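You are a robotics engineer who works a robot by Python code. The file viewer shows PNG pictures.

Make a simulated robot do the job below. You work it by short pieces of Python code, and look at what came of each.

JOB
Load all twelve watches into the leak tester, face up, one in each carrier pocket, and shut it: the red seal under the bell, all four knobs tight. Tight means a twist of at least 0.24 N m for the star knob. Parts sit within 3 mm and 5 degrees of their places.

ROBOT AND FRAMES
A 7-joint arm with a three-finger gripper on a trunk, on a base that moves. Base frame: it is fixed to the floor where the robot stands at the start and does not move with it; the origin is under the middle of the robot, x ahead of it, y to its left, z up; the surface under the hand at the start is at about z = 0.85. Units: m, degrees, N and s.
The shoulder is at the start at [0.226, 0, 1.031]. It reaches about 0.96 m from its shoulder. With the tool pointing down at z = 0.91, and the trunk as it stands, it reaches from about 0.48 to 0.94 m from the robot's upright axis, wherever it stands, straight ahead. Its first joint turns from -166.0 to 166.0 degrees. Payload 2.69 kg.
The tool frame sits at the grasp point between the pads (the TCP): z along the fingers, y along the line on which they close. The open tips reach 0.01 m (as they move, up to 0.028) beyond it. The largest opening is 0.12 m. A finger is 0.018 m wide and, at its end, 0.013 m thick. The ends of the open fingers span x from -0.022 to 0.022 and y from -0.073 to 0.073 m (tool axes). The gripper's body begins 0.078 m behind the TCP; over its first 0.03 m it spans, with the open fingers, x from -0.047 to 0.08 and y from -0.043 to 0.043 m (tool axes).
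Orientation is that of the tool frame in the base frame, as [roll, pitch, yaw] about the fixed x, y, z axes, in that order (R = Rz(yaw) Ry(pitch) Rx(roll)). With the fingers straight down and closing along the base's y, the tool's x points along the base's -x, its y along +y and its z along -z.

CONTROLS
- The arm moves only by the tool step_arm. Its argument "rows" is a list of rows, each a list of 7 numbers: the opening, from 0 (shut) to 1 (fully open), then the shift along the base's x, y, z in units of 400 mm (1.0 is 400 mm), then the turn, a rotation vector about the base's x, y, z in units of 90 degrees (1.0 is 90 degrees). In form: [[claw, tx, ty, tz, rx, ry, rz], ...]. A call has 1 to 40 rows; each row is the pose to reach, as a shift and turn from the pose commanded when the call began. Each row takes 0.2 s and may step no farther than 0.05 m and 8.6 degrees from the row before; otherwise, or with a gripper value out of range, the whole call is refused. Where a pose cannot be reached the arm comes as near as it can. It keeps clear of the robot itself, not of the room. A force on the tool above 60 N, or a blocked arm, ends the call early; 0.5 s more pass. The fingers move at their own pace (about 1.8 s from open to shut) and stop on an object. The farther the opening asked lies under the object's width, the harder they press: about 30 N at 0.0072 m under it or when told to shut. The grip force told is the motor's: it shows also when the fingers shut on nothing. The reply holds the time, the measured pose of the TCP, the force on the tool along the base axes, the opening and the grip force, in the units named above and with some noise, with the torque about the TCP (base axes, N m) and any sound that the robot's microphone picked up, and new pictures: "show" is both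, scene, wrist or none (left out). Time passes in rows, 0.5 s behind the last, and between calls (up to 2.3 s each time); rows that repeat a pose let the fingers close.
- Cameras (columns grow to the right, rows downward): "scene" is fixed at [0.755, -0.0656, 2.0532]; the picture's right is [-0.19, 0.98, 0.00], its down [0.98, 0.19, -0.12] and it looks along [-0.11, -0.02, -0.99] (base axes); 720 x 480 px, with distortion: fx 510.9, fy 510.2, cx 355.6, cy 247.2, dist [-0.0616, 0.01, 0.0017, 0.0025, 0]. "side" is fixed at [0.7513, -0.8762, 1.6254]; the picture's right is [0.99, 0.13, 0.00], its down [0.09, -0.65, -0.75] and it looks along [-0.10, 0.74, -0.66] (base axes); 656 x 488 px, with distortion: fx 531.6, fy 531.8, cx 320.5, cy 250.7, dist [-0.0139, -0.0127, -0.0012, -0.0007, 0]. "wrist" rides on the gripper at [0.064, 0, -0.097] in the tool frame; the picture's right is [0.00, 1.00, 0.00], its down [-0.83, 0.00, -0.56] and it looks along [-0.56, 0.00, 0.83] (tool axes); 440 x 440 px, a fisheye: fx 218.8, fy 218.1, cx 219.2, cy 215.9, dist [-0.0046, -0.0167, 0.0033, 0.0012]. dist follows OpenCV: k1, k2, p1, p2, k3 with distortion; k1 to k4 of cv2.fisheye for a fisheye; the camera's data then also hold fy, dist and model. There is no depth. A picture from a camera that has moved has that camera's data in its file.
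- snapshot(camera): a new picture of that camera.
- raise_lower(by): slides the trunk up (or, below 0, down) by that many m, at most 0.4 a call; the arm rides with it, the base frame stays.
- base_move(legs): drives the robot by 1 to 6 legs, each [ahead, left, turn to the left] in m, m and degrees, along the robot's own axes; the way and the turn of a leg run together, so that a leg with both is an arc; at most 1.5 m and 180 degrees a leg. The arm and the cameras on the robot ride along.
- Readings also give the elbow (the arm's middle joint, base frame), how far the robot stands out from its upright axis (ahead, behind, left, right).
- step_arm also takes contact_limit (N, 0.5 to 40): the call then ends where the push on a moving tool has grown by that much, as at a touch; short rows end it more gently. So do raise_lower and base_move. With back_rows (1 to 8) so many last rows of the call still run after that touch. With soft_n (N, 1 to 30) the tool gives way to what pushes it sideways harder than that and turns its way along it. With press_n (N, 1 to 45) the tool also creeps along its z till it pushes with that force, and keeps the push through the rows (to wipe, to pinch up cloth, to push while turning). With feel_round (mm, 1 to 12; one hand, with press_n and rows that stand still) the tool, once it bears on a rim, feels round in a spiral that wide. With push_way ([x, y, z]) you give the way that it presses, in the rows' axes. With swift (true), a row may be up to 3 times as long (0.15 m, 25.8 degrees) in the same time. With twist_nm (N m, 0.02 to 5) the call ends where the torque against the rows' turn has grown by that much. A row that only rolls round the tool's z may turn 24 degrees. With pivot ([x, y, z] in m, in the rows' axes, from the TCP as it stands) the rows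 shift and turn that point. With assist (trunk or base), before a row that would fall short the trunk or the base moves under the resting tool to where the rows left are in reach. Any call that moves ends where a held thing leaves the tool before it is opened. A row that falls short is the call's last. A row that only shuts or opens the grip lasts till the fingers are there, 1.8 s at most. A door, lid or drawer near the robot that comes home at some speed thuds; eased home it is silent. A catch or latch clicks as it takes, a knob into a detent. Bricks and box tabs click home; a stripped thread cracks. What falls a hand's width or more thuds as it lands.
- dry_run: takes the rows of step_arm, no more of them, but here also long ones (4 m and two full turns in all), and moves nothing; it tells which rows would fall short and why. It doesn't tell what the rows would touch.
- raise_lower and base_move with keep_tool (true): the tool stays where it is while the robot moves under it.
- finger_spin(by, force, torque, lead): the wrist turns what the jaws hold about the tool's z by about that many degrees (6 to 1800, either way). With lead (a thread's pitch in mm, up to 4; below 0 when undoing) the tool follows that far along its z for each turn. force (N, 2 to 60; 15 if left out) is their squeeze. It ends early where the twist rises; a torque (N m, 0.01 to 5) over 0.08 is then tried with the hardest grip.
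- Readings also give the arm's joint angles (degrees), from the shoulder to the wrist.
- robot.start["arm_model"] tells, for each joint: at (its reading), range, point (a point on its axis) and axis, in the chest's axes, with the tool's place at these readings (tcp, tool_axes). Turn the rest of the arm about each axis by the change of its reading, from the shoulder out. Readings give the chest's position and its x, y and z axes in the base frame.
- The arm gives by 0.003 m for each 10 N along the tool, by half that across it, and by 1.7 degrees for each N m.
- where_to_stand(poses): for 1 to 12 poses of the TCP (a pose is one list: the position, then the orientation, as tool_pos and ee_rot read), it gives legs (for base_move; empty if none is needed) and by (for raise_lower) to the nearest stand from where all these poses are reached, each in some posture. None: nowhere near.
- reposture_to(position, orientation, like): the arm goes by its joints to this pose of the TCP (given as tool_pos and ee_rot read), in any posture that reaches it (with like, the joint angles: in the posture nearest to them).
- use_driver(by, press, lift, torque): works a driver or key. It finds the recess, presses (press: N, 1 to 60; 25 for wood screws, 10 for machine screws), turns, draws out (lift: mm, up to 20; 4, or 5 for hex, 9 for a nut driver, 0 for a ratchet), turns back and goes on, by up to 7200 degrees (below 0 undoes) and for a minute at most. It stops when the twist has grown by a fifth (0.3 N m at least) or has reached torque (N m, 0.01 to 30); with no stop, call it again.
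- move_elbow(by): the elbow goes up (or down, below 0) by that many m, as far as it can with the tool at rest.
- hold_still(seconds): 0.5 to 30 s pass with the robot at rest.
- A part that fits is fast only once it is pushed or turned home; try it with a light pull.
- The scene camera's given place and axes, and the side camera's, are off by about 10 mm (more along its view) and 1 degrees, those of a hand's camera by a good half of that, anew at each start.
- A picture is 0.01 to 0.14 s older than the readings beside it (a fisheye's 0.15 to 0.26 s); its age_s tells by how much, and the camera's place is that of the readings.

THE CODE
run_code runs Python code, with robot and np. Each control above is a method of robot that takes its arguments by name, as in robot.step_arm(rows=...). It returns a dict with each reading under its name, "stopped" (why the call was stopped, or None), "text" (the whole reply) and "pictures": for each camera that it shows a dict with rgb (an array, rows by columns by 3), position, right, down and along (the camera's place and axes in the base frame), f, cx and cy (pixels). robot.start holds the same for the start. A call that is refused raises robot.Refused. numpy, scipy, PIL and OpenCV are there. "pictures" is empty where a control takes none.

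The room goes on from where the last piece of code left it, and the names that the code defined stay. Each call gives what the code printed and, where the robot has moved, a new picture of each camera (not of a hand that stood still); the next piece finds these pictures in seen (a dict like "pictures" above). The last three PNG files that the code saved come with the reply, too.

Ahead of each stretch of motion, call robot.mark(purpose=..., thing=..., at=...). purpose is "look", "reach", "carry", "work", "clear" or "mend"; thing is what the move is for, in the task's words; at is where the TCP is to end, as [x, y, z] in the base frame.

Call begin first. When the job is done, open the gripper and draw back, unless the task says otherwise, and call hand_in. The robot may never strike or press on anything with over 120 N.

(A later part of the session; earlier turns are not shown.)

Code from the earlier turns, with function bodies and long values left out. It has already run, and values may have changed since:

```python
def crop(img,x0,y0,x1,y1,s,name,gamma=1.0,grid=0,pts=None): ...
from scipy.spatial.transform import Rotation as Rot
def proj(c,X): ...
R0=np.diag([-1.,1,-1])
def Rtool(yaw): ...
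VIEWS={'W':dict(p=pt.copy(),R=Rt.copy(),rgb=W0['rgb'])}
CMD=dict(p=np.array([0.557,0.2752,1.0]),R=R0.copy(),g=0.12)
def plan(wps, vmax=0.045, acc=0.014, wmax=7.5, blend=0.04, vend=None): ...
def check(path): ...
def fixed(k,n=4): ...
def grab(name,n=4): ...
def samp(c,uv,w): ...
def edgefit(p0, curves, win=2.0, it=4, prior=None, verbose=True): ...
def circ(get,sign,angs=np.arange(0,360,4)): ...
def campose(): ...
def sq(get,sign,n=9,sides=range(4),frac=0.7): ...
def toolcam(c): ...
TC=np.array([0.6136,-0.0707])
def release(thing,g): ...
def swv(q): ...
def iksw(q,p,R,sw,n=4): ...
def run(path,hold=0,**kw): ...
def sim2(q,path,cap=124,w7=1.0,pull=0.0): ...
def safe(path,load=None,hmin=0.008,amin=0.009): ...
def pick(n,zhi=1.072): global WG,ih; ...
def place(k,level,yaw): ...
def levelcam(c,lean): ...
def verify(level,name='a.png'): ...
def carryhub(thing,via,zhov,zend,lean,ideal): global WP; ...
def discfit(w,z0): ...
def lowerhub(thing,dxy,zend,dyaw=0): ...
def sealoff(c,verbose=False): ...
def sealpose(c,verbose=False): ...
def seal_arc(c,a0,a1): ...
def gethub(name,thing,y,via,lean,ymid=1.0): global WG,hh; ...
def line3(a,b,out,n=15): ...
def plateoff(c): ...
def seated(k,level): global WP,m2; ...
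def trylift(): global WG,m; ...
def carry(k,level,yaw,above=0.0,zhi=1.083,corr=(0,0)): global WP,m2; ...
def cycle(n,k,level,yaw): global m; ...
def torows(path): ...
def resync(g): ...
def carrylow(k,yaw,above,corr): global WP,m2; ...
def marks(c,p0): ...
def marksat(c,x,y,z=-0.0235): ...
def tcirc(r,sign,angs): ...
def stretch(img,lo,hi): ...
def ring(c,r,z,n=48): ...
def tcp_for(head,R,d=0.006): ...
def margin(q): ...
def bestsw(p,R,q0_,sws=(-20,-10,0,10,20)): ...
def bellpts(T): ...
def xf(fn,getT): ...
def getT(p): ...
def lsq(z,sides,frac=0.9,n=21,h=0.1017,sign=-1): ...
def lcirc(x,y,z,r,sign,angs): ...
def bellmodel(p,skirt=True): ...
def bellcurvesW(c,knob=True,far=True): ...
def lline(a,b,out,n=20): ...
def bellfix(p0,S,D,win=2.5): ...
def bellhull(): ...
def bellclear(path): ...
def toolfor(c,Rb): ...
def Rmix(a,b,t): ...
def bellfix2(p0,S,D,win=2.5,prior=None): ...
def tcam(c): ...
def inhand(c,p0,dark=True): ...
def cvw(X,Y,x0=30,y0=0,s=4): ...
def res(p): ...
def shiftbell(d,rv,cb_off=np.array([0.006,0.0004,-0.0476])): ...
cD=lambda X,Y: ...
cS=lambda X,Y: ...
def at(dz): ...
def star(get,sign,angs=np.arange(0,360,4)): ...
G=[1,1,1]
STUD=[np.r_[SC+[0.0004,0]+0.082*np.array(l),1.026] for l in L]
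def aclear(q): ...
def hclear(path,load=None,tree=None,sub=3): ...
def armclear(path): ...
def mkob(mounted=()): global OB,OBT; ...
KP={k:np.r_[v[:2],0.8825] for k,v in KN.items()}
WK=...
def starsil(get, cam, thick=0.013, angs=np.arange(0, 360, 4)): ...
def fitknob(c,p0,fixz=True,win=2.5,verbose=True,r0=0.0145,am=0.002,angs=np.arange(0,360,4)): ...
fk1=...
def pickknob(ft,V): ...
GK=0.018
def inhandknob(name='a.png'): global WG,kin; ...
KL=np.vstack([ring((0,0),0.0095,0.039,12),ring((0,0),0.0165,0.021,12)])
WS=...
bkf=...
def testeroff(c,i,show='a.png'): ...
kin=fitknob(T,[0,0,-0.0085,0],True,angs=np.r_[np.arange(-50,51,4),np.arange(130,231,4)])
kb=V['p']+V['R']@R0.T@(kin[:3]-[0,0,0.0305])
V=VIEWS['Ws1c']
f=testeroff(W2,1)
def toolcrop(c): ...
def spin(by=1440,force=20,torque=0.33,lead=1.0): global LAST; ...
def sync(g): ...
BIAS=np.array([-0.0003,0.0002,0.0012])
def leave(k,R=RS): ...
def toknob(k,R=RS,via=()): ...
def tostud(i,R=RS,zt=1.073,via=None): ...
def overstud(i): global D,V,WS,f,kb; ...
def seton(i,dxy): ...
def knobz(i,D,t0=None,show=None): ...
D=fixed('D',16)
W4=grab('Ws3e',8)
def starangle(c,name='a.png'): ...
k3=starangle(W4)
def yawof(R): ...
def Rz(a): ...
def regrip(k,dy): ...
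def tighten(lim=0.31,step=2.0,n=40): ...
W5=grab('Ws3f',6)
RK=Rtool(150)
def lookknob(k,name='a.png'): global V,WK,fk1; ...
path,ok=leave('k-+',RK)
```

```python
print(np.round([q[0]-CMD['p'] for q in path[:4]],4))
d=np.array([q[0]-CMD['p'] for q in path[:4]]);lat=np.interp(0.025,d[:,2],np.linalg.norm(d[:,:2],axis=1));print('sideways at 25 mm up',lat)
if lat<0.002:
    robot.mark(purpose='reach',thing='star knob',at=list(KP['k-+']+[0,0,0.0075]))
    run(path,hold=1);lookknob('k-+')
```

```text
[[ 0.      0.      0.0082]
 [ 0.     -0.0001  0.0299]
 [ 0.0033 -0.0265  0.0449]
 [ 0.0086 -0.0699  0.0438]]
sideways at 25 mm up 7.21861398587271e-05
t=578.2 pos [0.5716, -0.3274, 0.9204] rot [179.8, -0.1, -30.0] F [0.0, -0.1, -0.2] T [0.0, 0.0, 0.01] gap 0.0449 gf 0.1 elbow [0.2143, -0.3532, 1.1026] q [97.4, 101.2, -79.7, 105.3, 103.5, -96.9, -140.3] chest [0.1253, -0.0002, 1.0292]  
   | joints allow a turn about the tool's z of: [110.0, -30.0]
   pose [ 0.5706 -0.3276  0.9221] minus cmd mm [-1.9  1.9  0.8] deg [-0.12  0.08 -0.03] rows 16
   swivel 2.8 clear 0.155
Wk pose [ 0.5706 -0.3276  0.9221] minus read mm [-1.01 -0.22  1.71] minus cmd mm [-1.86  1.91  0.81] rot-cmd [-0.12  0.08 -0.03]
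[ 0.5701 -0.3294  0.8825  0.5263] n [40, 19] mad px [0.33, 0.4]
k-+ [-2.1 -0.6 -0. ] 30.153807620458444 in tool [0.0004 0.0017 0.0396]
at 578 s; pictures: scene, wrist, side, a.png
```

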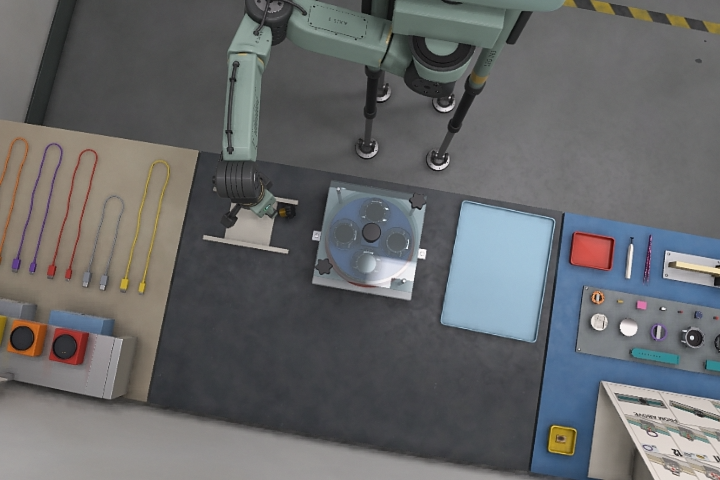

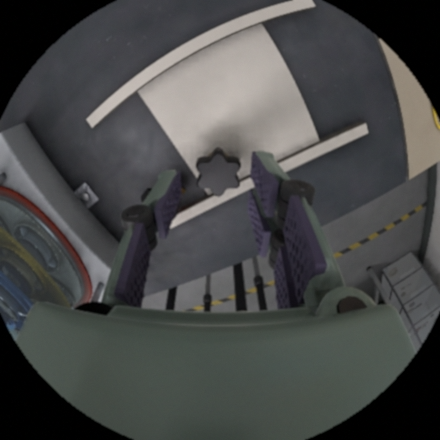

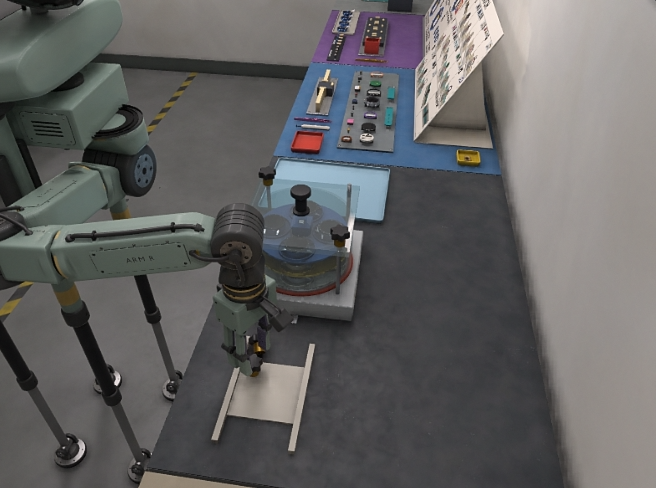

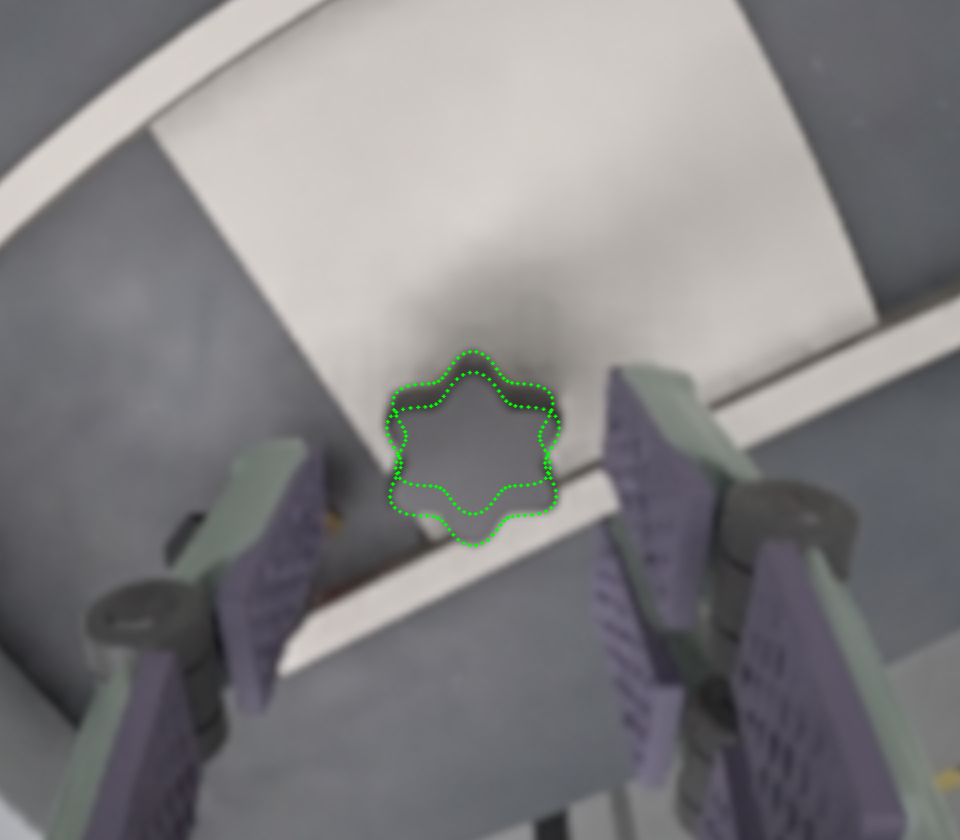

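```python
pickknob(fk1,V);inhandknob('c.png');kin0=kin.copy()
RS3=Rot.from_rotvec([0.1,-0.05,0],degrees=True).as_matrix()@Rtool(150)
p=CMD['p'].copy();zt=1.073;hv=np.r_[STUD[2][:2],zt]-BIAS-RS3@R0.T@np.r_[kin0[:2],0]
w=[(p+[0,0,0.05],None,None,0.025),(np.r_[0.622,-0.255,1.095],RS3,None,0.06),(np.r_[0.685,-0.10,1.112],RS3,None,0.07),(hv+[0,0,0.022],RS3,None,0.02),(hv,RS3,None)]
path=plan(w,vmax=0.03,acc=0.004,vend=0.005)
hc=hclear(path,KL);print(hc,armclear(path));ok=check(path) and hc[:-4].min()>0.012 and hc.min()>0.004
if ok:
    robot.mark(purpose='carry',thing='star knob',at=list(np.r_[STUD[2][:2],1.053]))
    r=run(path,hold=2)
    if not r['stopped']: overstud(2)
```

```text
t=579.8 pos [0.5711, -0.3301, 0.888] rot [179.7, -0.1, -30.0] F [-0.1, -1.1, 0.7] T [0.02, 0.0, 0.01] gap 0.0403 gf 0.4 elbow [0.2132, -0.356, 1.0891] q [97.7, 99.1, -82.7, 106.6, 100.6, -94.5, -140.1] chest [0.1252, -0.0002, 1.029]  
   | joints allow a turn about the tool's z of: [160.0, -30.0]
   pose [ 0.5701 -0.3302  0.8896] minus cmd mm [-1.9  0.9  0.4] deg [-0.27  0.16 -0.08] rows 5
   swivel 3.0 clear 0.141
t=580.8 pos [0.5712, -0.3302, 0.8881] rot [179.7, -0.1, -30.0] F [0.3, 0.2, 0.1] T [0.03, 0.03, 0.01] gap 0.0308 gf 30.0 elbow [0.2132, -0.356, 1.0891] q [97.6, 99.1, -82.7, 106.5, 100.6, -94.6, -140.1] chest [0.1253, -0.0002, 1.029]  
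   | mean force: [-0.2, -0.33, 0.54]
   | joints allow a turn about the tool's z of: [160.0, -30.0]
   pose [ 0.5701 -0.3304  0.8897] minus cmd mm [-1.9  0.7  0.5] deg [-0.24  0.16 -0.09] rows 2
   swivel 3.0 clear 0.141
Wkg pose [ 0.5701 -0.3304  0.8897] minus read mm [-1.1  -0.16  1.62] minus cmd mm [-1.93  0.74  0.54] rot-cmd [-0.24  0.16 -0.09]
[ 0.0004 -0.0004 -0.0054  0.0128] n [17, 16] mad px [0.15, 0.55]
in hand [ 0.4 -0.4 -5.4] 0.7
[0.108 0.108 0.108 0.108 0.105 0.102 0.098 0.085 0.078 0.077 0.069 0.063 0.044 0.031 0.026 0.027 0.033 0.031 0.032 0.035 0.028 0.018 0.011 0.008] (np.float64(0.134), np.float64(6.0), array([  52.,  117.,  -72.,   94.,  119., -104., -101.]))
24 every row is in reach
t=586.1 pos [0.694, 0.0114, 1.0701] rot [-179.9, 0.2, -30.1] F [-0.8, 0.2, 0.1] T [0.0, 0.0, 0.03] gap 0.0308 gf 30.2 elbow [0.4456, -0.2285, 1.2005] q [52.4, 117.2, -72.5, 93.4, 119.4, -103.8, -100.9] chest [0.1263, -0.0008, 1.0291]  
   | mean force: [0.1, 0.27, -0.27]
   | joints allow a turn about the tool's z of: [270.0, -70.0]
   pose [0.6934 0.0114 1.0722] minus cmd mm [-2.   0.7  0.4] deg [ 0.09  0.22 -0.14] rows 26
   swivel 10.0 clear 0.144
Ws pose [0.6934 0.0114 1.0722] minus read mm [-0.59  0.    2.07] minus cmd mm [-1.98  0.68  0.37] rot-cmd [ 0.09  0.22 -0.14]
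[ 0.0008 -0.0001  0.0033] n [33, 21, 27] mad px [0.1, 0.2, 0.29]
[-0.0001  0.0001 -0.0054 -0.0034] n [8, 22] mad px [0.13, 1.16]
in hand [-0.1  0.1 -5.4] at grip [ 0.4 -0.4 -5.4]
tester off [ 0.8 -0.1  3.3] knob bottom minus stud [-2.6  0.7  7. ] without fit [-1.8  0.6 10.3]
at 586 s; pictures: scene, wrist, side, c.png, a.png, b.png
```

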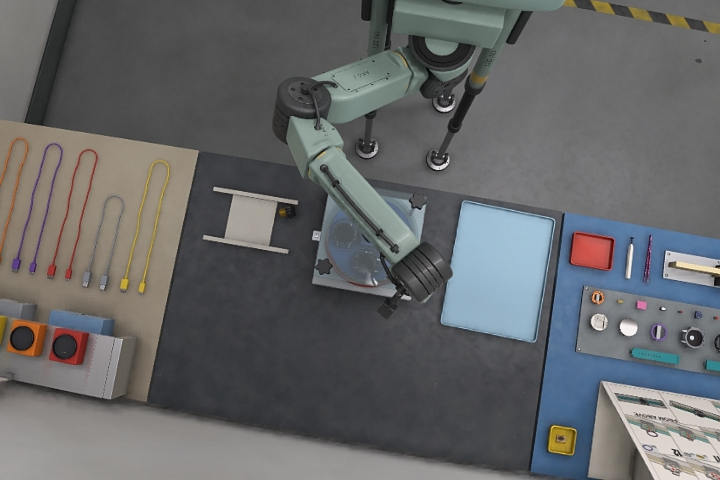

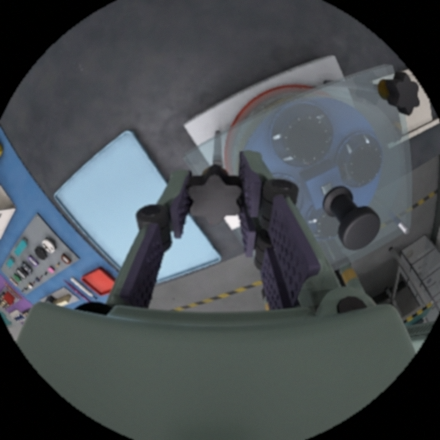

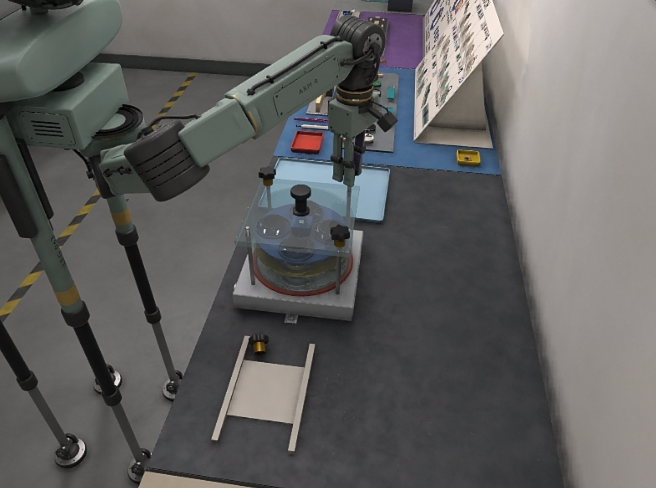

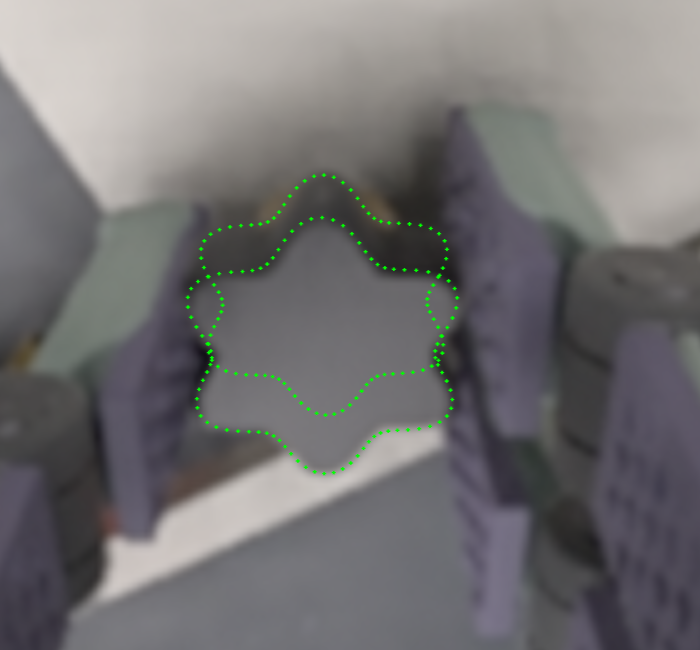

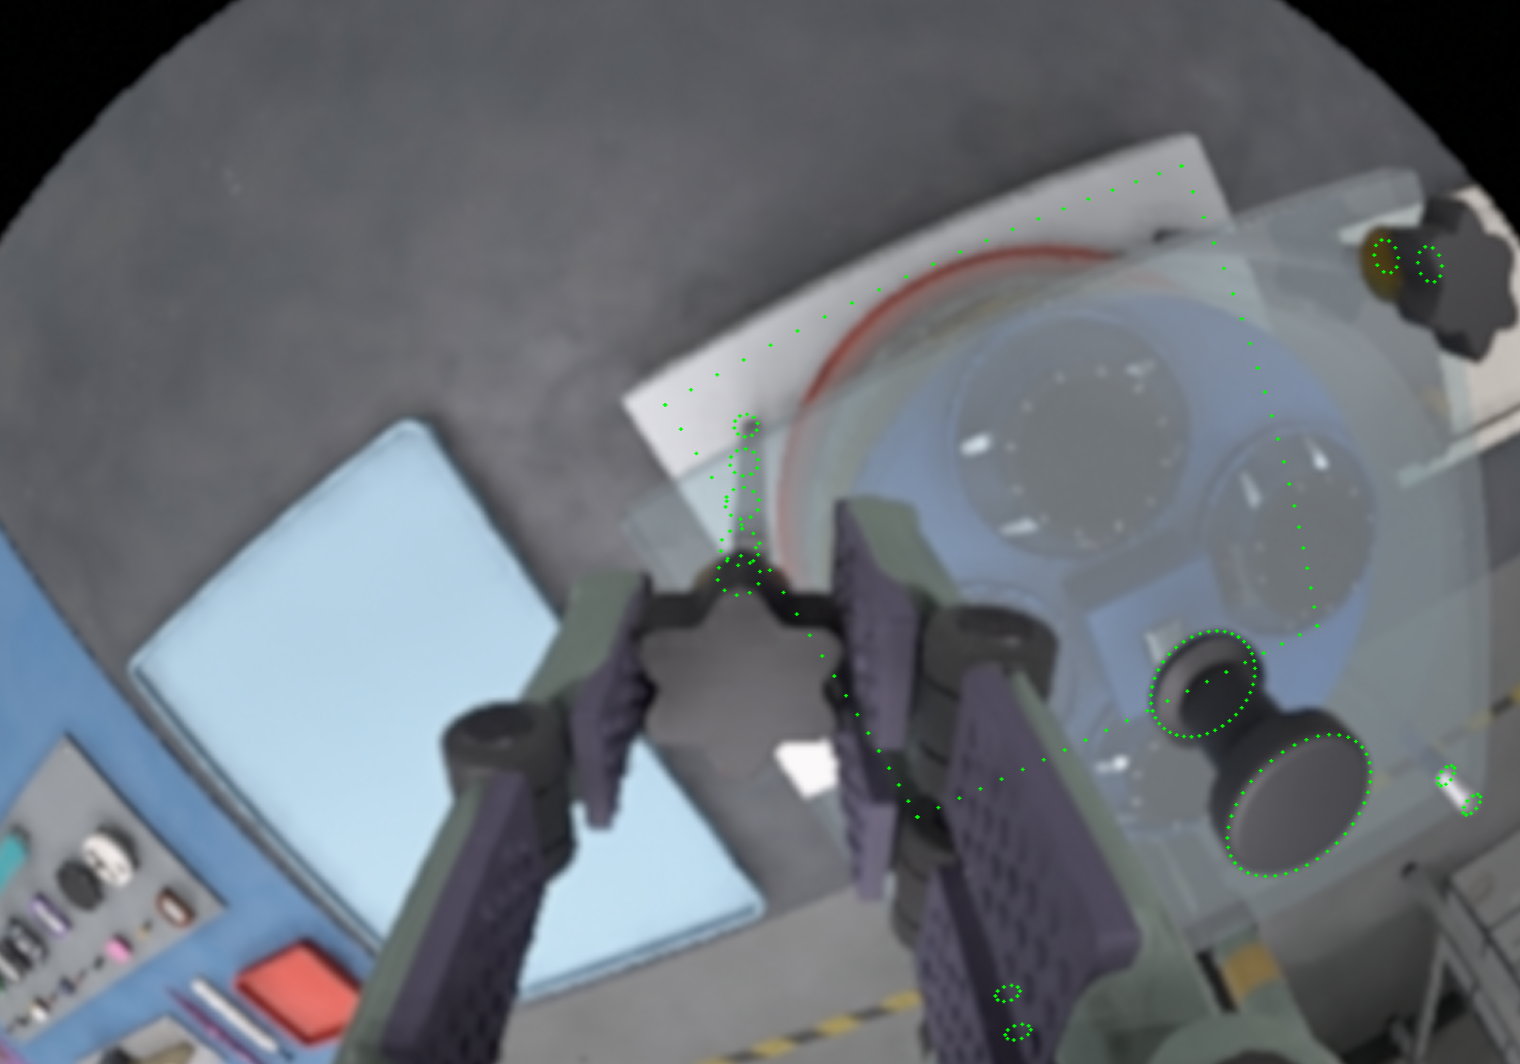

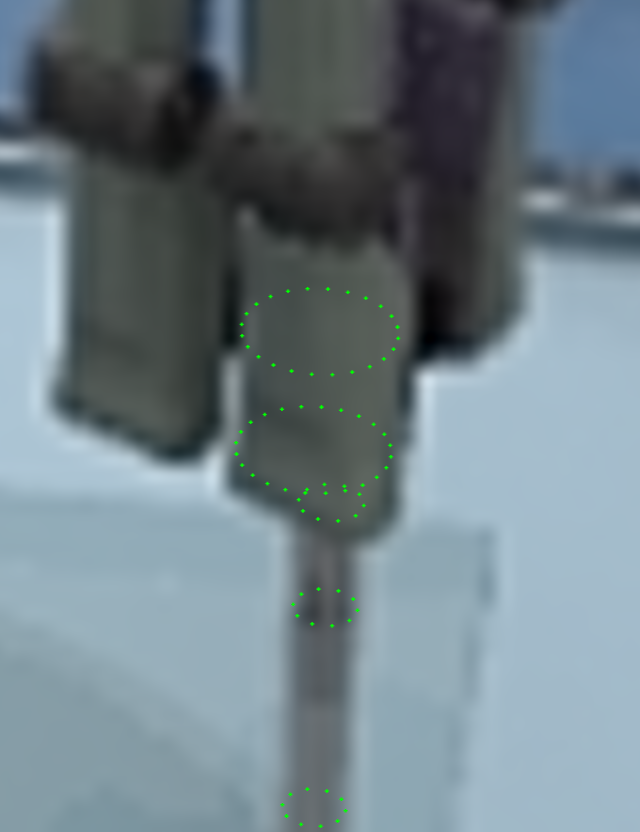

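```python
S=fixed('S',8)
bp=edgefit([TC[0],TC[1],0.888,0.1145,0.0],[(S,sq(lambda p:p,-1,15,[0],0.9),G,'grad'),(D,sq(lambda p:p,-1,15,[0,2],0.9),G,'grad'),(D,sq(lambda p:p,-1,15,[3],0.9),G,'grad'),(S,sq(lambda p:p,-1,15,[3],0.9),G,'grad')],win=3,prior=lambda q:[(q[2]-0.888)*3e3])
def studedge(c,s,side,z0,z1):
    v=s[:2]-c['position'][:2];v/=np.linalg.norm(v);n=np.array([-v[1],v[0],0])*side
    return (np.r_[s[:2],z0]+0.004*n,np.r_[s[:2],z1]+0.004*n,n)
def fullfit(c,i,sides,z1=1.0):
    O=np.r_[STUD[i][:2],1.026]
    def wrap(fn):
        def g(p):
            R=Rot.from_rotvec(p[3:6]).as_matrix();return tuple(O+p[:3]+(X-O)@R.T for X in fn(np.zeros(3)))
        return g
    a0=np.degrees(np.arctan2(*(bkf[:2]-c['position'][:2])[::-1]))
    cs=[(c,wrap(circ(lambda p:(bkf[0],bkf[1],bkf[2]+0.0005,0.018),1,a0+np.arange(-80,81,8))),G,'grad'),
        (c,wrap(circ(lambda p:(bkf[0],bkf[1],1.011,0.015),1,a0+np.arange(100,261,10))),G,'grad')]
    for sd in (-1,1):
        a,b,n=studedge(c,STUD[i],sd,0.93,z1);cs.append((c,wrap(line3(a,b,n,20)),G,'grad'))
    for sd,fr in sides:
        e=np.array([np.cos(sd*np.pi/2+bp[4]),np.sin(sd*np.pi/2+bp[4]),0]);t=np.array([-e[1],e[0],0]);m_=bp[:3]+bp[3]*e
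        cs.append((c,wrap(line3(m_+t*bp[3]*fr[0],m_+t*bp[3]*fr[1],-e,20)),G,'grad'))
    return edgefit(np.r_[f,0,0,0],cs,win=2.5,prior=lambda q:q[3:]*150)
ff=fullfit(WS,2,[(0,(-0.9,0.9)),(1,(-0.95,-0.6)),(3,(0.6,0.95))]);print(np.round(ff[:3]*1000,1),np.degrees(ff[3:]))
print('knob bottom minus stud',np.round((kb-STUD[2]-ff[:3])*1000,1))
```

```text
[ 0.6135 -0.0705  0.8859  0.115   0.0031] n [15, 26, 15, 13] mad px [0.19, 0.25, 0.2, 0.11]
[-0.0023 -0.0002  0.0003 -0.006   0.      0.0112] n [21, 17, 20, 20, 20, 20, 17] mad px [0.08, 0.42, 0.26, 0.08, 0.5, 0.16, 0.17]
[-2.3 -0.2  0.3] [-0.3428  0.0021  0.6411]
knob bottom minus stud [ 0.5  0.8 10. ]
at 586 s; pictures: none, as the robot has not moved
```

```python
D=fixed('D',24);u=proj(D,STUD[2]);x0,y0=int(u[0])-20,int(u[1])-30
g2=0.0154
E=np.vstack([np.c_[np.full(9,x),np.full(9,y),np.linspace(0.0,0.028,9)] for x,y in [(-0.022,g2),(-0.022,g2+0.013),(-0.004,g2+0.013),(-0.004,g2),(0.004,g2+0.013),(0.022,g2+0.013),(0.022,g2),(0.009,-g2),(0.009,-g2-0.013)]])
crop(D['rgb'],x0,y0,x0+40,y0+52,20,'a.png',gamma=0.7,pts=proj(D,V['p']+E@V['R'].T))
crop(D['rgb'],x0,y0,x0+40,y0+52,20,'b.png',gamma=0.7)
O=np.r_[STUD[2][:2],1.026];Rf=Rot.from_rotvec(ff[3:]).as_matrix();X=lambda P:O+ff[:3]+(P-O)@Rf.T
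P=np.vstack([ring(STUD[j],0.004,z,10) for j in (0,2) for z in ((0.888,0.94,0.98,1.0105,1.026) if j==2 else (1.0105,1.026))]+[ring(STUD[1],0.0098,1.011,20),ring(bkf,0.018,bkf[2],40),ring(bkf,0.015,1.0105,40),sq(lambda p:bp,1,21,range(4),1)(0)[0],sq(lambda p:(bkf[0],bkf[1],1.0105,0.1017,0.001),1,31,range(4),1)(0)[0]])
crop(WS['rgb'],160,40,430,270,5.5,'c.png',gamma=0.8,pts=proj(WS,X(P)))
```

```text
at 586 s; pictures: a.png, b.png, c.png
```

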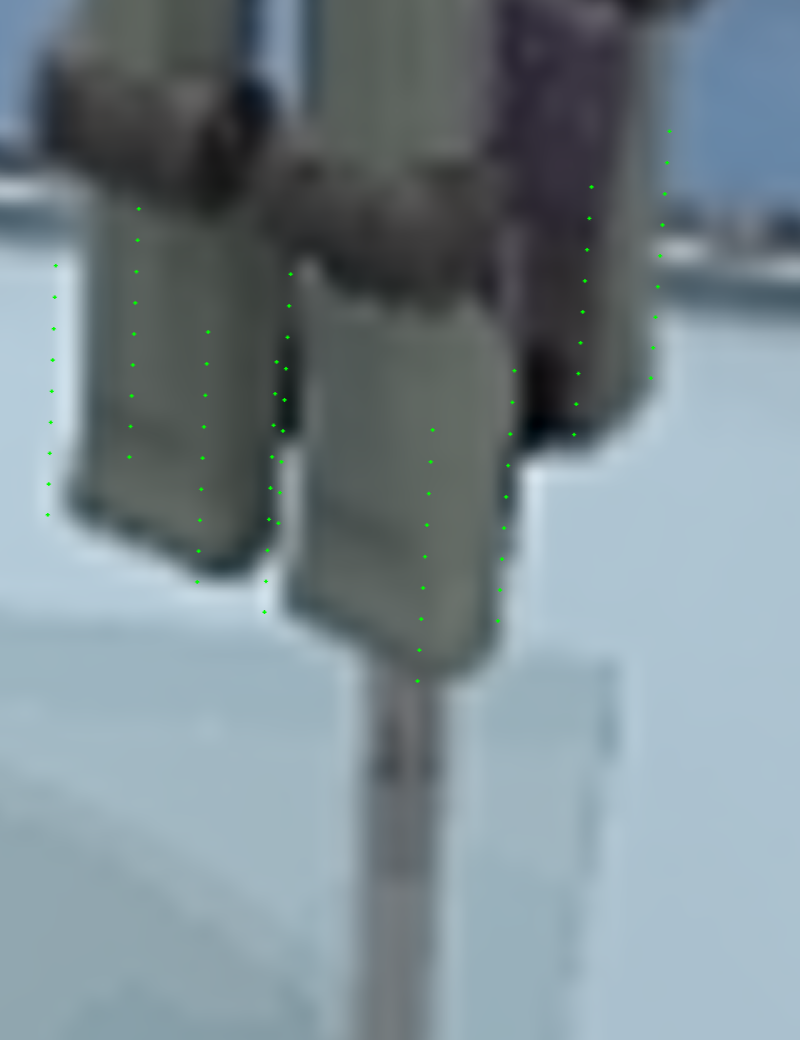

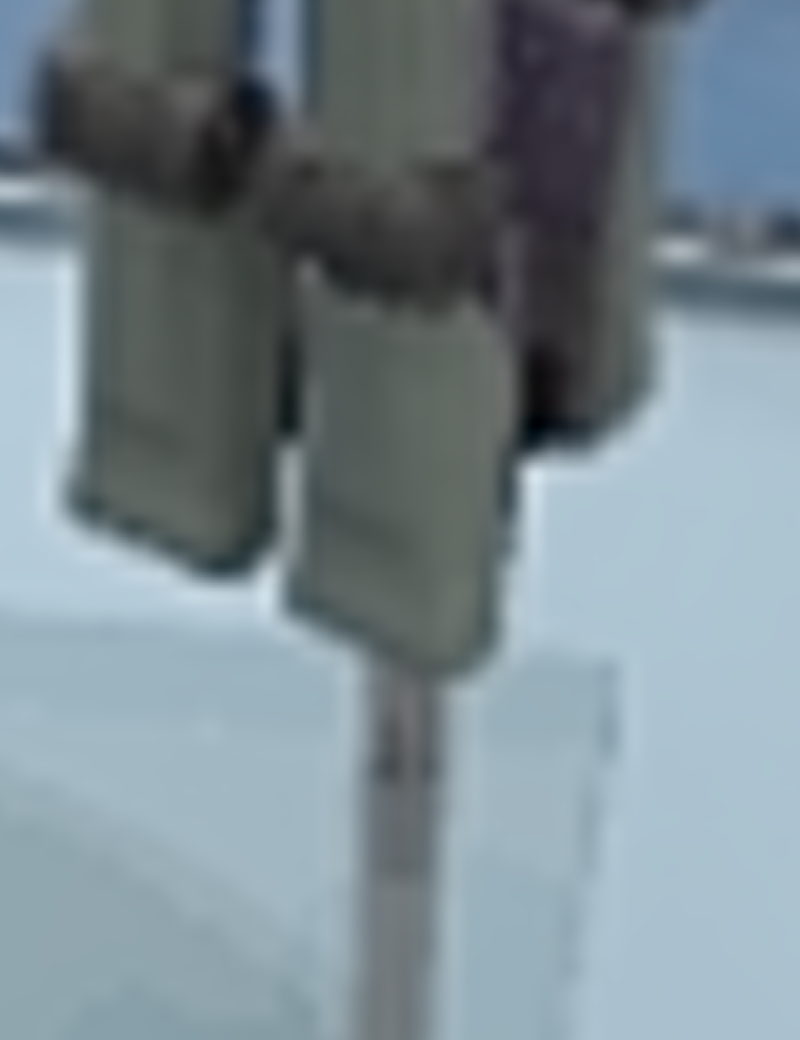

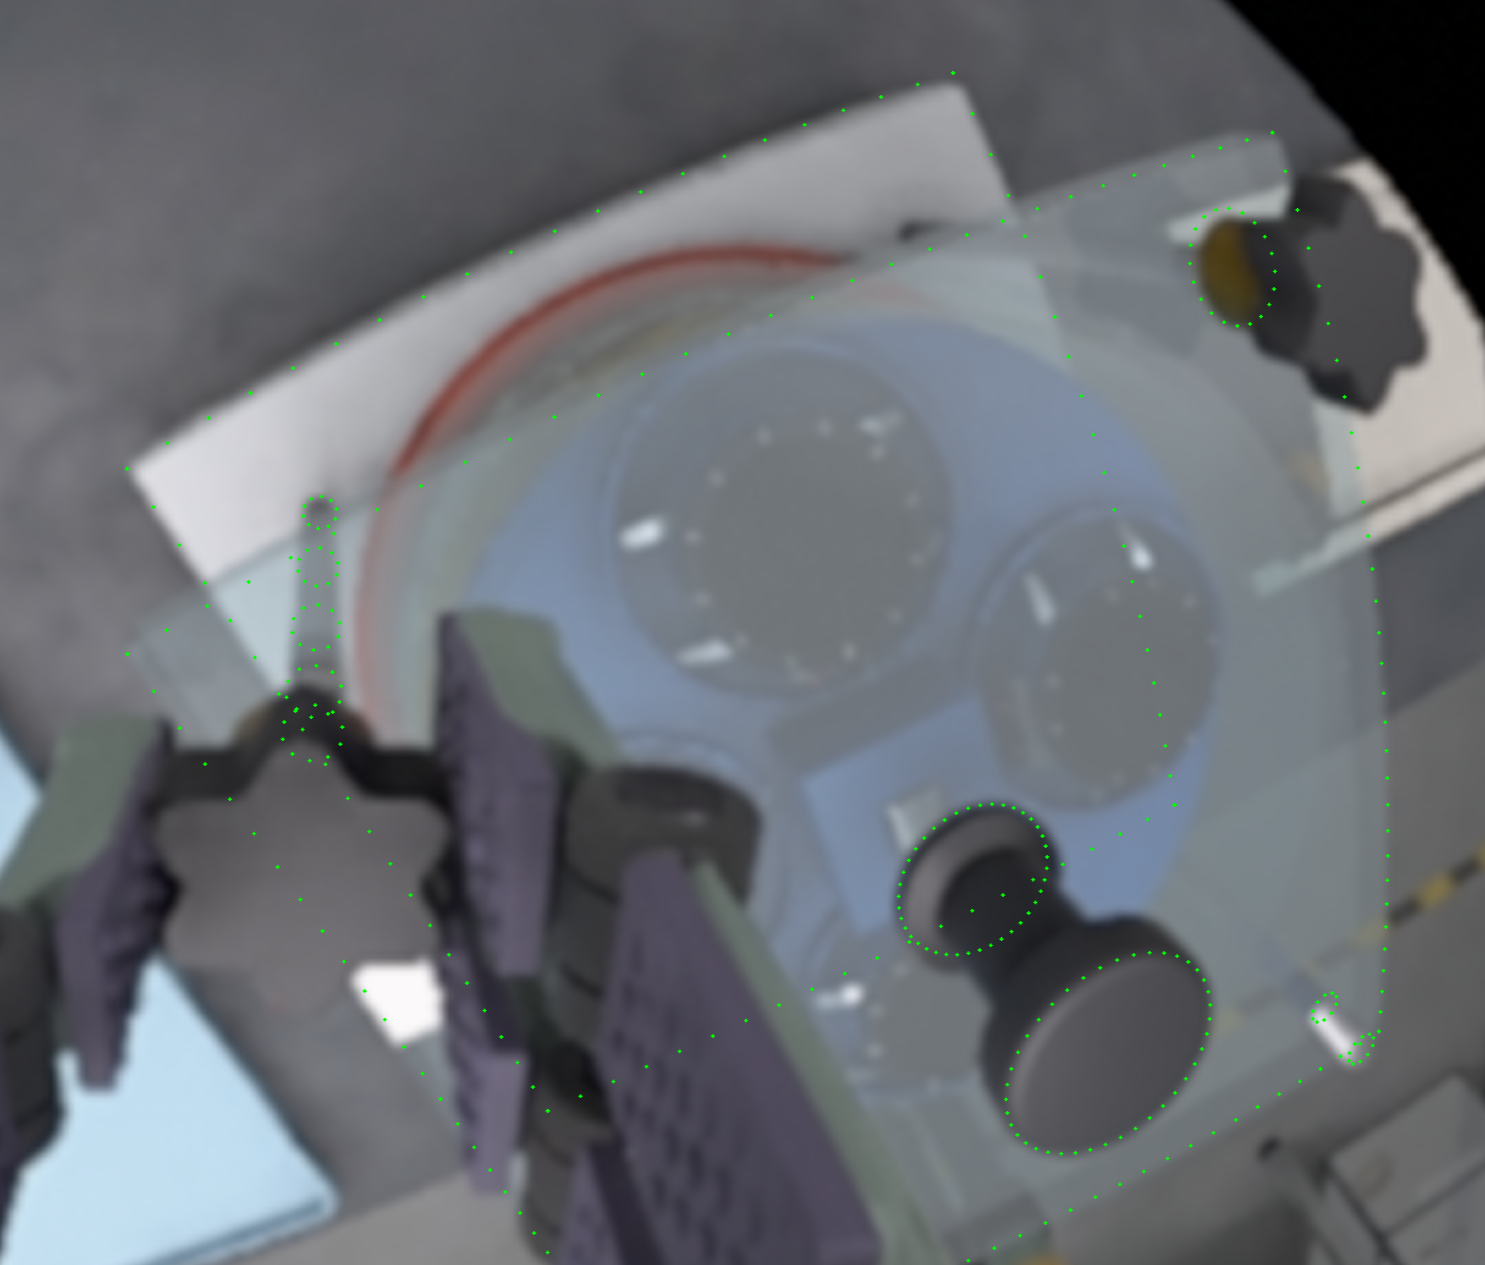

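```python
def seton(i,dxy,gap):
    p=CMD['p']+np.r_[dxy,0];z0=campose()[0][2]
    robot.mark(purpose='carry',thing='star knob',at=list(p-[0,0,gap+0.0125]))
    ds=np.r_[0.001,np.arange(gap-0.006,gap+0.0025,0.002),gap+np.array([0.005,0.008,0.010,0.0115,0.013,0.0145,0.016,0.0175])];ds=ds[np.r_[True,ds[1:]>0.0015]]
    r=run([(p-[0,0,d],CMD['R'],GK) for d in ds],contact_limit=5)
    pc,_=campose();zb=1.026+gap-(z0-pc[2]);print('went down %.4f knob bottom %.4f'%(z0-pc[2],zb));return zb,r
zb,r=seton(2,[0.0006,-0.0011],0.009)
def roll(a,g,step=20.0):
    n=int(np.ceil(abs(a)/step))+1;v=np.minimum(np.minimum(np.arange(n)+1,n-np.arange(n)),2.0);u=np.cumsum(v)/v.sum()*a
    return [[round(g/0.12,5),0,0,0,0,0,float(-x/90)] for x in u]
for a in (240,):
    print(robot.dry_run(rows=roll(a,GK))['text'])
```

```text
t=588.0 pos [0.695, 0.0111, 1.0639] rot [-179.9, 0.2, -30.1] F [-1.1, -0.4, 0.1] T [0.02, -0.01, -0.01] gap 0.0308 gf 29.7 elbow [0.4474, -0.232, 1.1944] q [52.3, 116.4, -72.8, 93.9, 118.6, -103.6, -100.7] chest [0.1263, -0.0008, 1.0291] STOP stopped in row 7: the force on the tool changed by as much as was asked; the commanded pose now lies on the row's line, as far along as the tool got
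   | joints allow a turn about the tool's z of: [270.0, -70.0]
   | stopped in row 7: the force on the tool changed by as much as was asked; the commanded pose now lies on the row's line, as far along as the tool got
   pose [0.6942 0.0109 1.0644] minus cmd mm [-1.8  1.2  0. ] deg [ 0.13  0.35 -0.22] rows 14
   swivel 9.6 clear 0.140
went down 0.0077 knob bottom 1.0273
every row is in reach
at 588 s; pictures: scene, wrist, side
```

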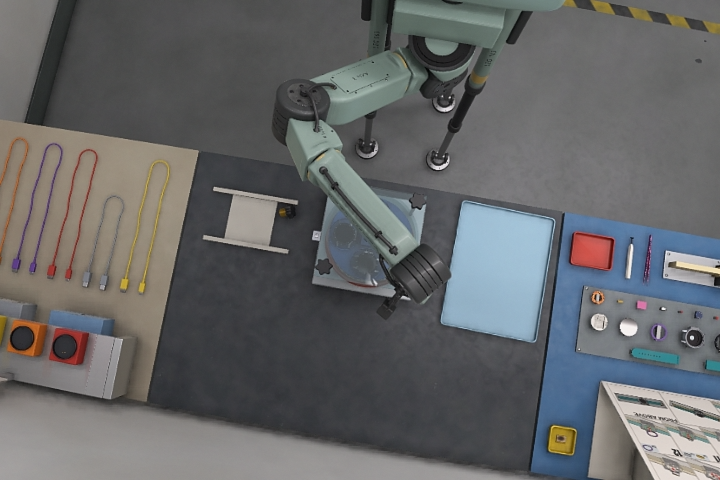

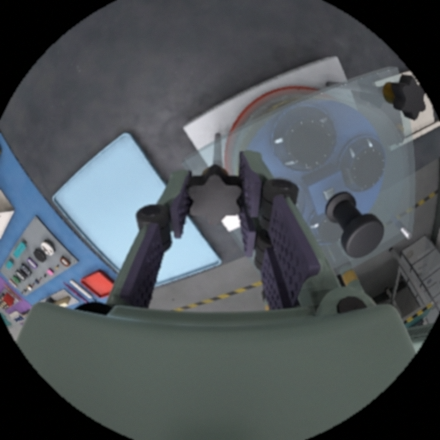

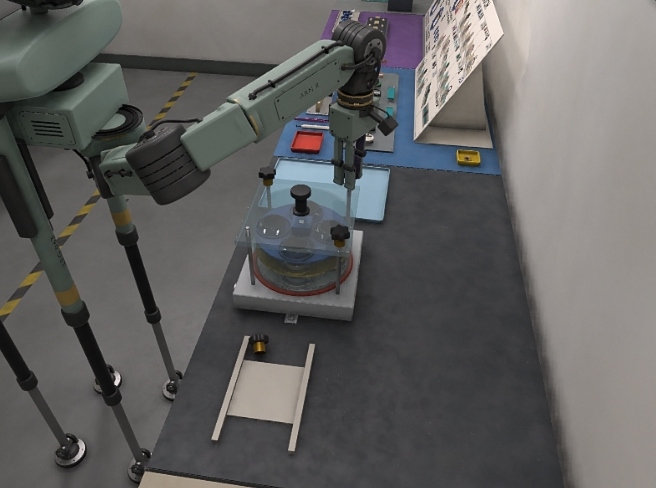

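```python
WS=grab('Ws',12);V=VIEWS['Ws'];f=testeroff(WS,2);T=toolcam(WS)
kb=V['p']+V['R']@R0.T@(kin0[:3]-[0,0,0.0305])
ff=fullfit(WS,2,[(0,(-0.9,0.9)),(1,(-0.95,-0.6)),(3,(0.6,0.95))],0.995);print(np.round(ff[:3]*1000,1),np.degrees(ff[3:]))
for nm,o in (('A',f),('B',ff[:3]),('cam',0)):
    d=kb-STUD[2]-o;print(nm,np.round(d*1000,1),'level',np.round(Rz(-150)@d*1000,1))
print(np.round(kin0*1000,1))
ims=[]
for c,k in ((WS,kin0),):
    P=np.vstack([ring(k,0.0098,k[2]-0.0305,40),ring(k,0.004,k[2]-0.0305,16)]+[ring(k,0.004,k[2]-0.0305-dz,12) for dz in (0.03,0.06,0.1,0.14)]+[star(lambda p:(p[0],p[1],p[2]-dz,0.0145,0.002,p[3]),1)(k)[0] for dz in (0,0.013)])
    crop(stretch(c['rgb'],20,190),185,120,250,230,12,'a.png',pts=proj(T,P))
crop(stretch(WS['rgb'],20,190),185,120,250,230,12,'b.png')
D=fixed('D',24);crop(D['rgb'],x0,y0,x0+40,y0+52,20,'c.png',gamma=0.7,pts=proj(D,V['p']+E@V['R'].T))
```

```text
Ws pose [0.6942 0.0109 1.0644] minus read mm [-0.76 -0.25  0.52] minus cmd mm [-1.75  1.22  0.02] rot-cmd [ 0.13  0.35 -0.22]
[-0.0003  0.0003  0.0028] n [33, 21, 27] mad px [0.11, 0.3, 0.31]
[-0.0034  0.0002 -0.     -0.0055 -0.0003  0.0105] n [21, 17, 20, 20, 20, 20, 17] mad px [0.08, 0.41, 0.27, 0.15, 0.35, 0.12, 0.09]
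[-3.4  0.2 -0. ] [-0.3128 -0.0168  0.604 ]
A [-0.7 -0.3 -0.3] level [ 0.5  0.6 -0.3]
B [ 2.4 -0.1  2.5] level [-2.1 -1.1  2.5]
cam [-1.   0.1  2.5] level [0.9 0.5 2.5]
[ 0.4 -0.4 -5.4 12.8]
at 588 s; pictures: a.png, b.png, c.png
```

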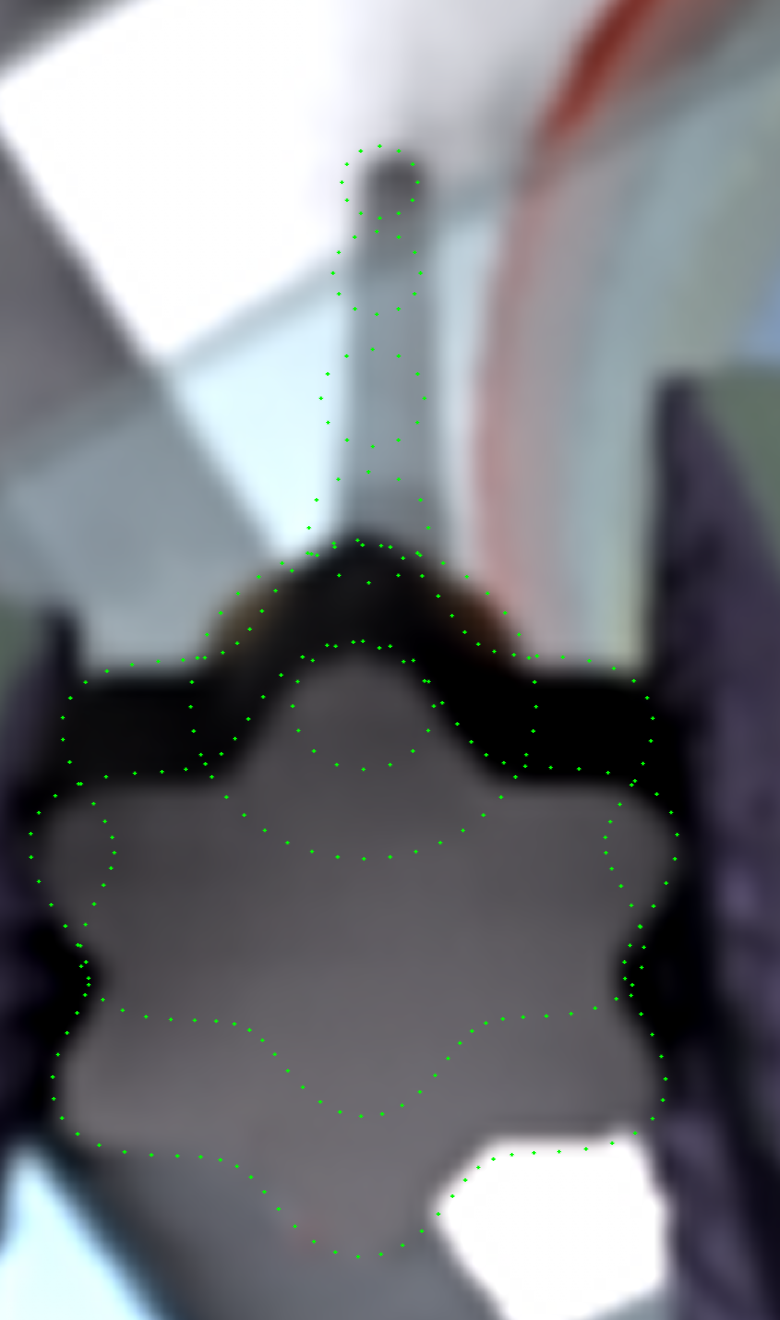

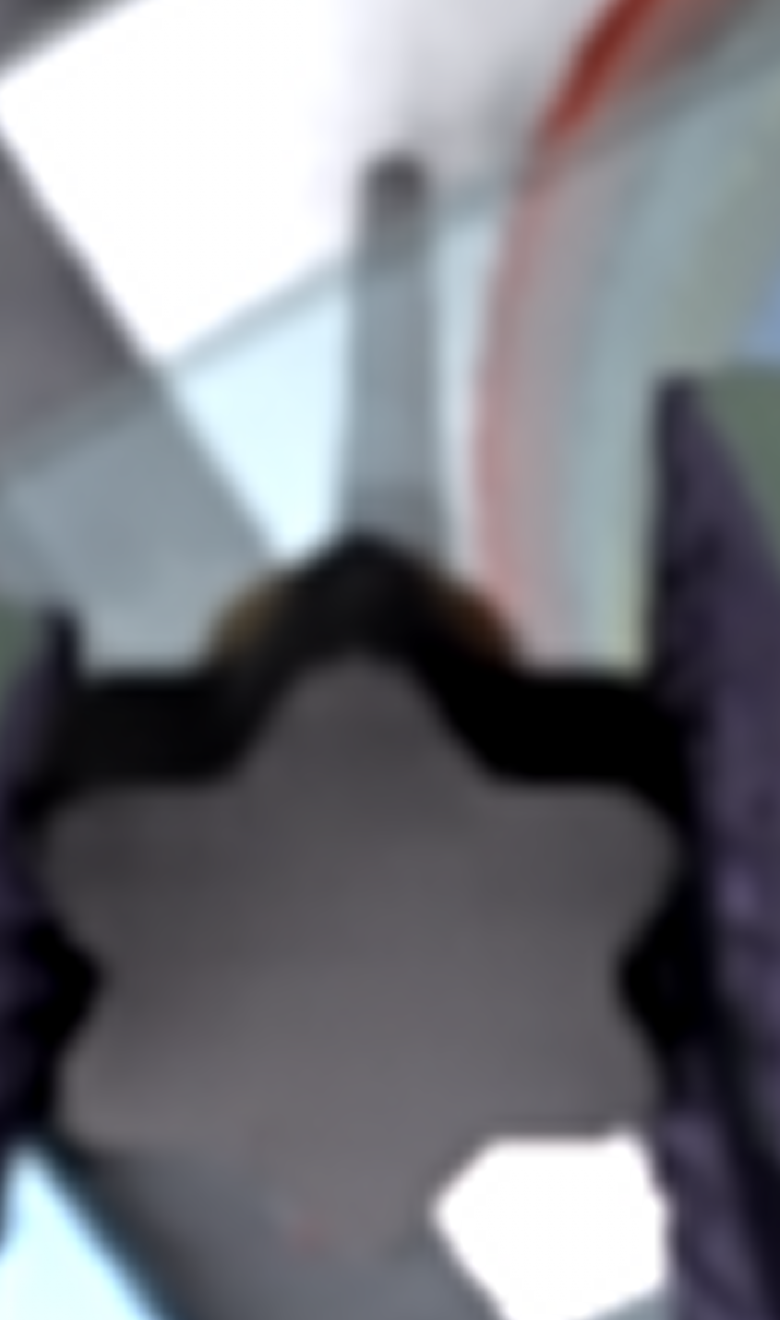

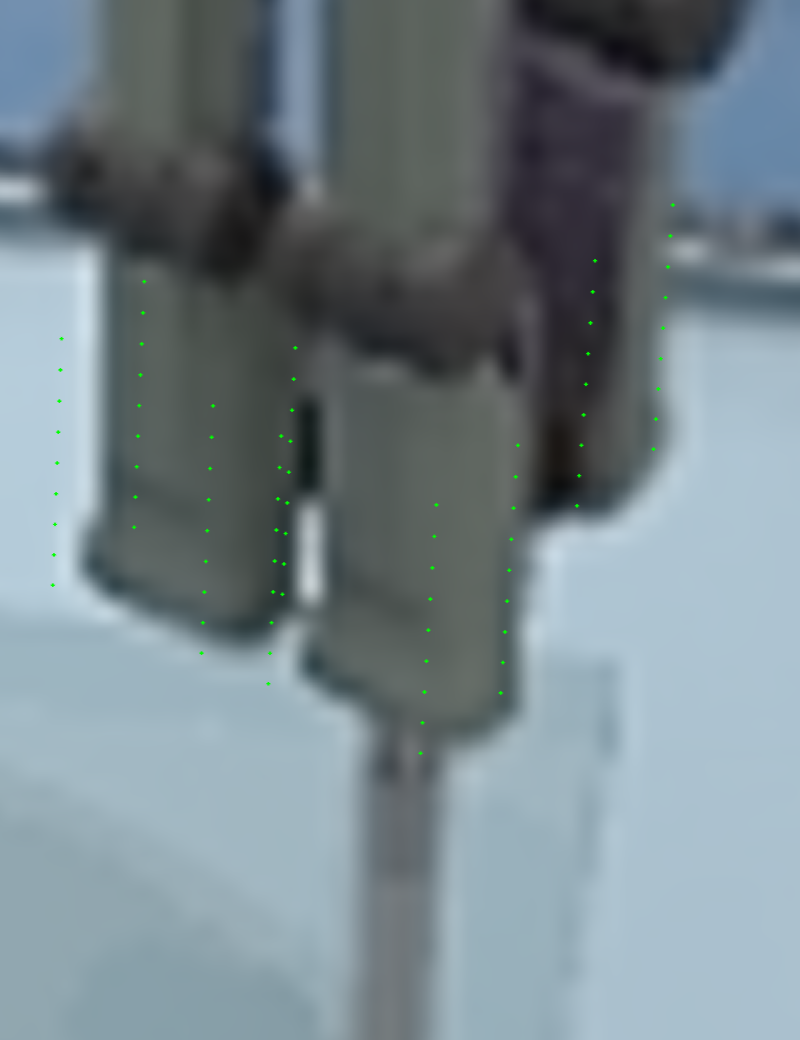

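```python
p0=CMD['p'].copy();p=p0+[-0.0015,-0.0006,0];z0=campose()[0][2]
R1=Rot.from_rotvec([-0.1,-0.2,0],degrees=True).as_matrix()@CMD['R'];p=p-(R1-CMD['R'])@[0,0,0.036]
robot.mark(purpose='mend',thing='star knob',at=list(p-[0,0,0.013]))
r=run([(0.5*(p+p0)+[0,0,0.001],R1,GK),(p+[0,0,0.001],R1,GK)]+[(p-[0,0,d],R1,GK) for d in (0.0,0.0015,0.003,0.0055,0.008,0.010,0.0115,0.013,0.0145,0.016,0.0175)],contact_limit=5)
print('went down',z0-campose()[0][2])
WS=grab('Ws',8);T=toolcam(WS);k=kin0
P=np.vstack([ring(k,0.004,k[2]-0.0305-dz,12) for dz in (0.03,0.06,0.1,0.128)]+[star(lambda p:(p[0],p[1],p[2]-dz,0.0145,0.002,p[3]),1)(k)[0] for dz in (0,0.013)])
crop(stretch(WS['rgb'],20,190),185,120,250,230,8,'a.png',pts=proj(T,P))
```

```text
t=590.7 pos [0.6956, 0.0103, 1.0525] rot [-179.9, -0.1, -30.1] F [0.2, -0.7, -0.5] T [-0.03, 0.03, 0.0] gap 0.0308 gf 29.9 elbow [0.4447, -0.2368, 1.1943] q [52.9, 115.3, -72.8, 95.8, 117.5, -102.7, -100.0] chest [0.1263, -0.0008, 1.0291] STOP stopped in row 11: the force on the tool changed by as much as was asked; the commanded pose now lies on the row's line, as far along as the tool got
   | joints allow a turn about the tool's z of: [270.0, -70.0]
   | stopped in row 11: the force on the tool changed by as much as was asked; the commanded pose now lies on the row's line, as far along as the tool got
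   pose [0.6923 0.0101 1.0543] minus cmd mm [-2.  1.  0.] deg [ 0.2  -0.01 -0.16] rows 13
   swivel 9.1 clear 0.137
went down 0.010171317668996815
Ws pose [0.6923 0.0101 1.0543] minus read mm [-3.27 -0.16  1.75] minus cmd mm [-2.04  1.05  0.  ] rot-cmd [ 0.2  -0.01 -0.16]
at 591 s; pictures: scene, wrist, side, a.png
```

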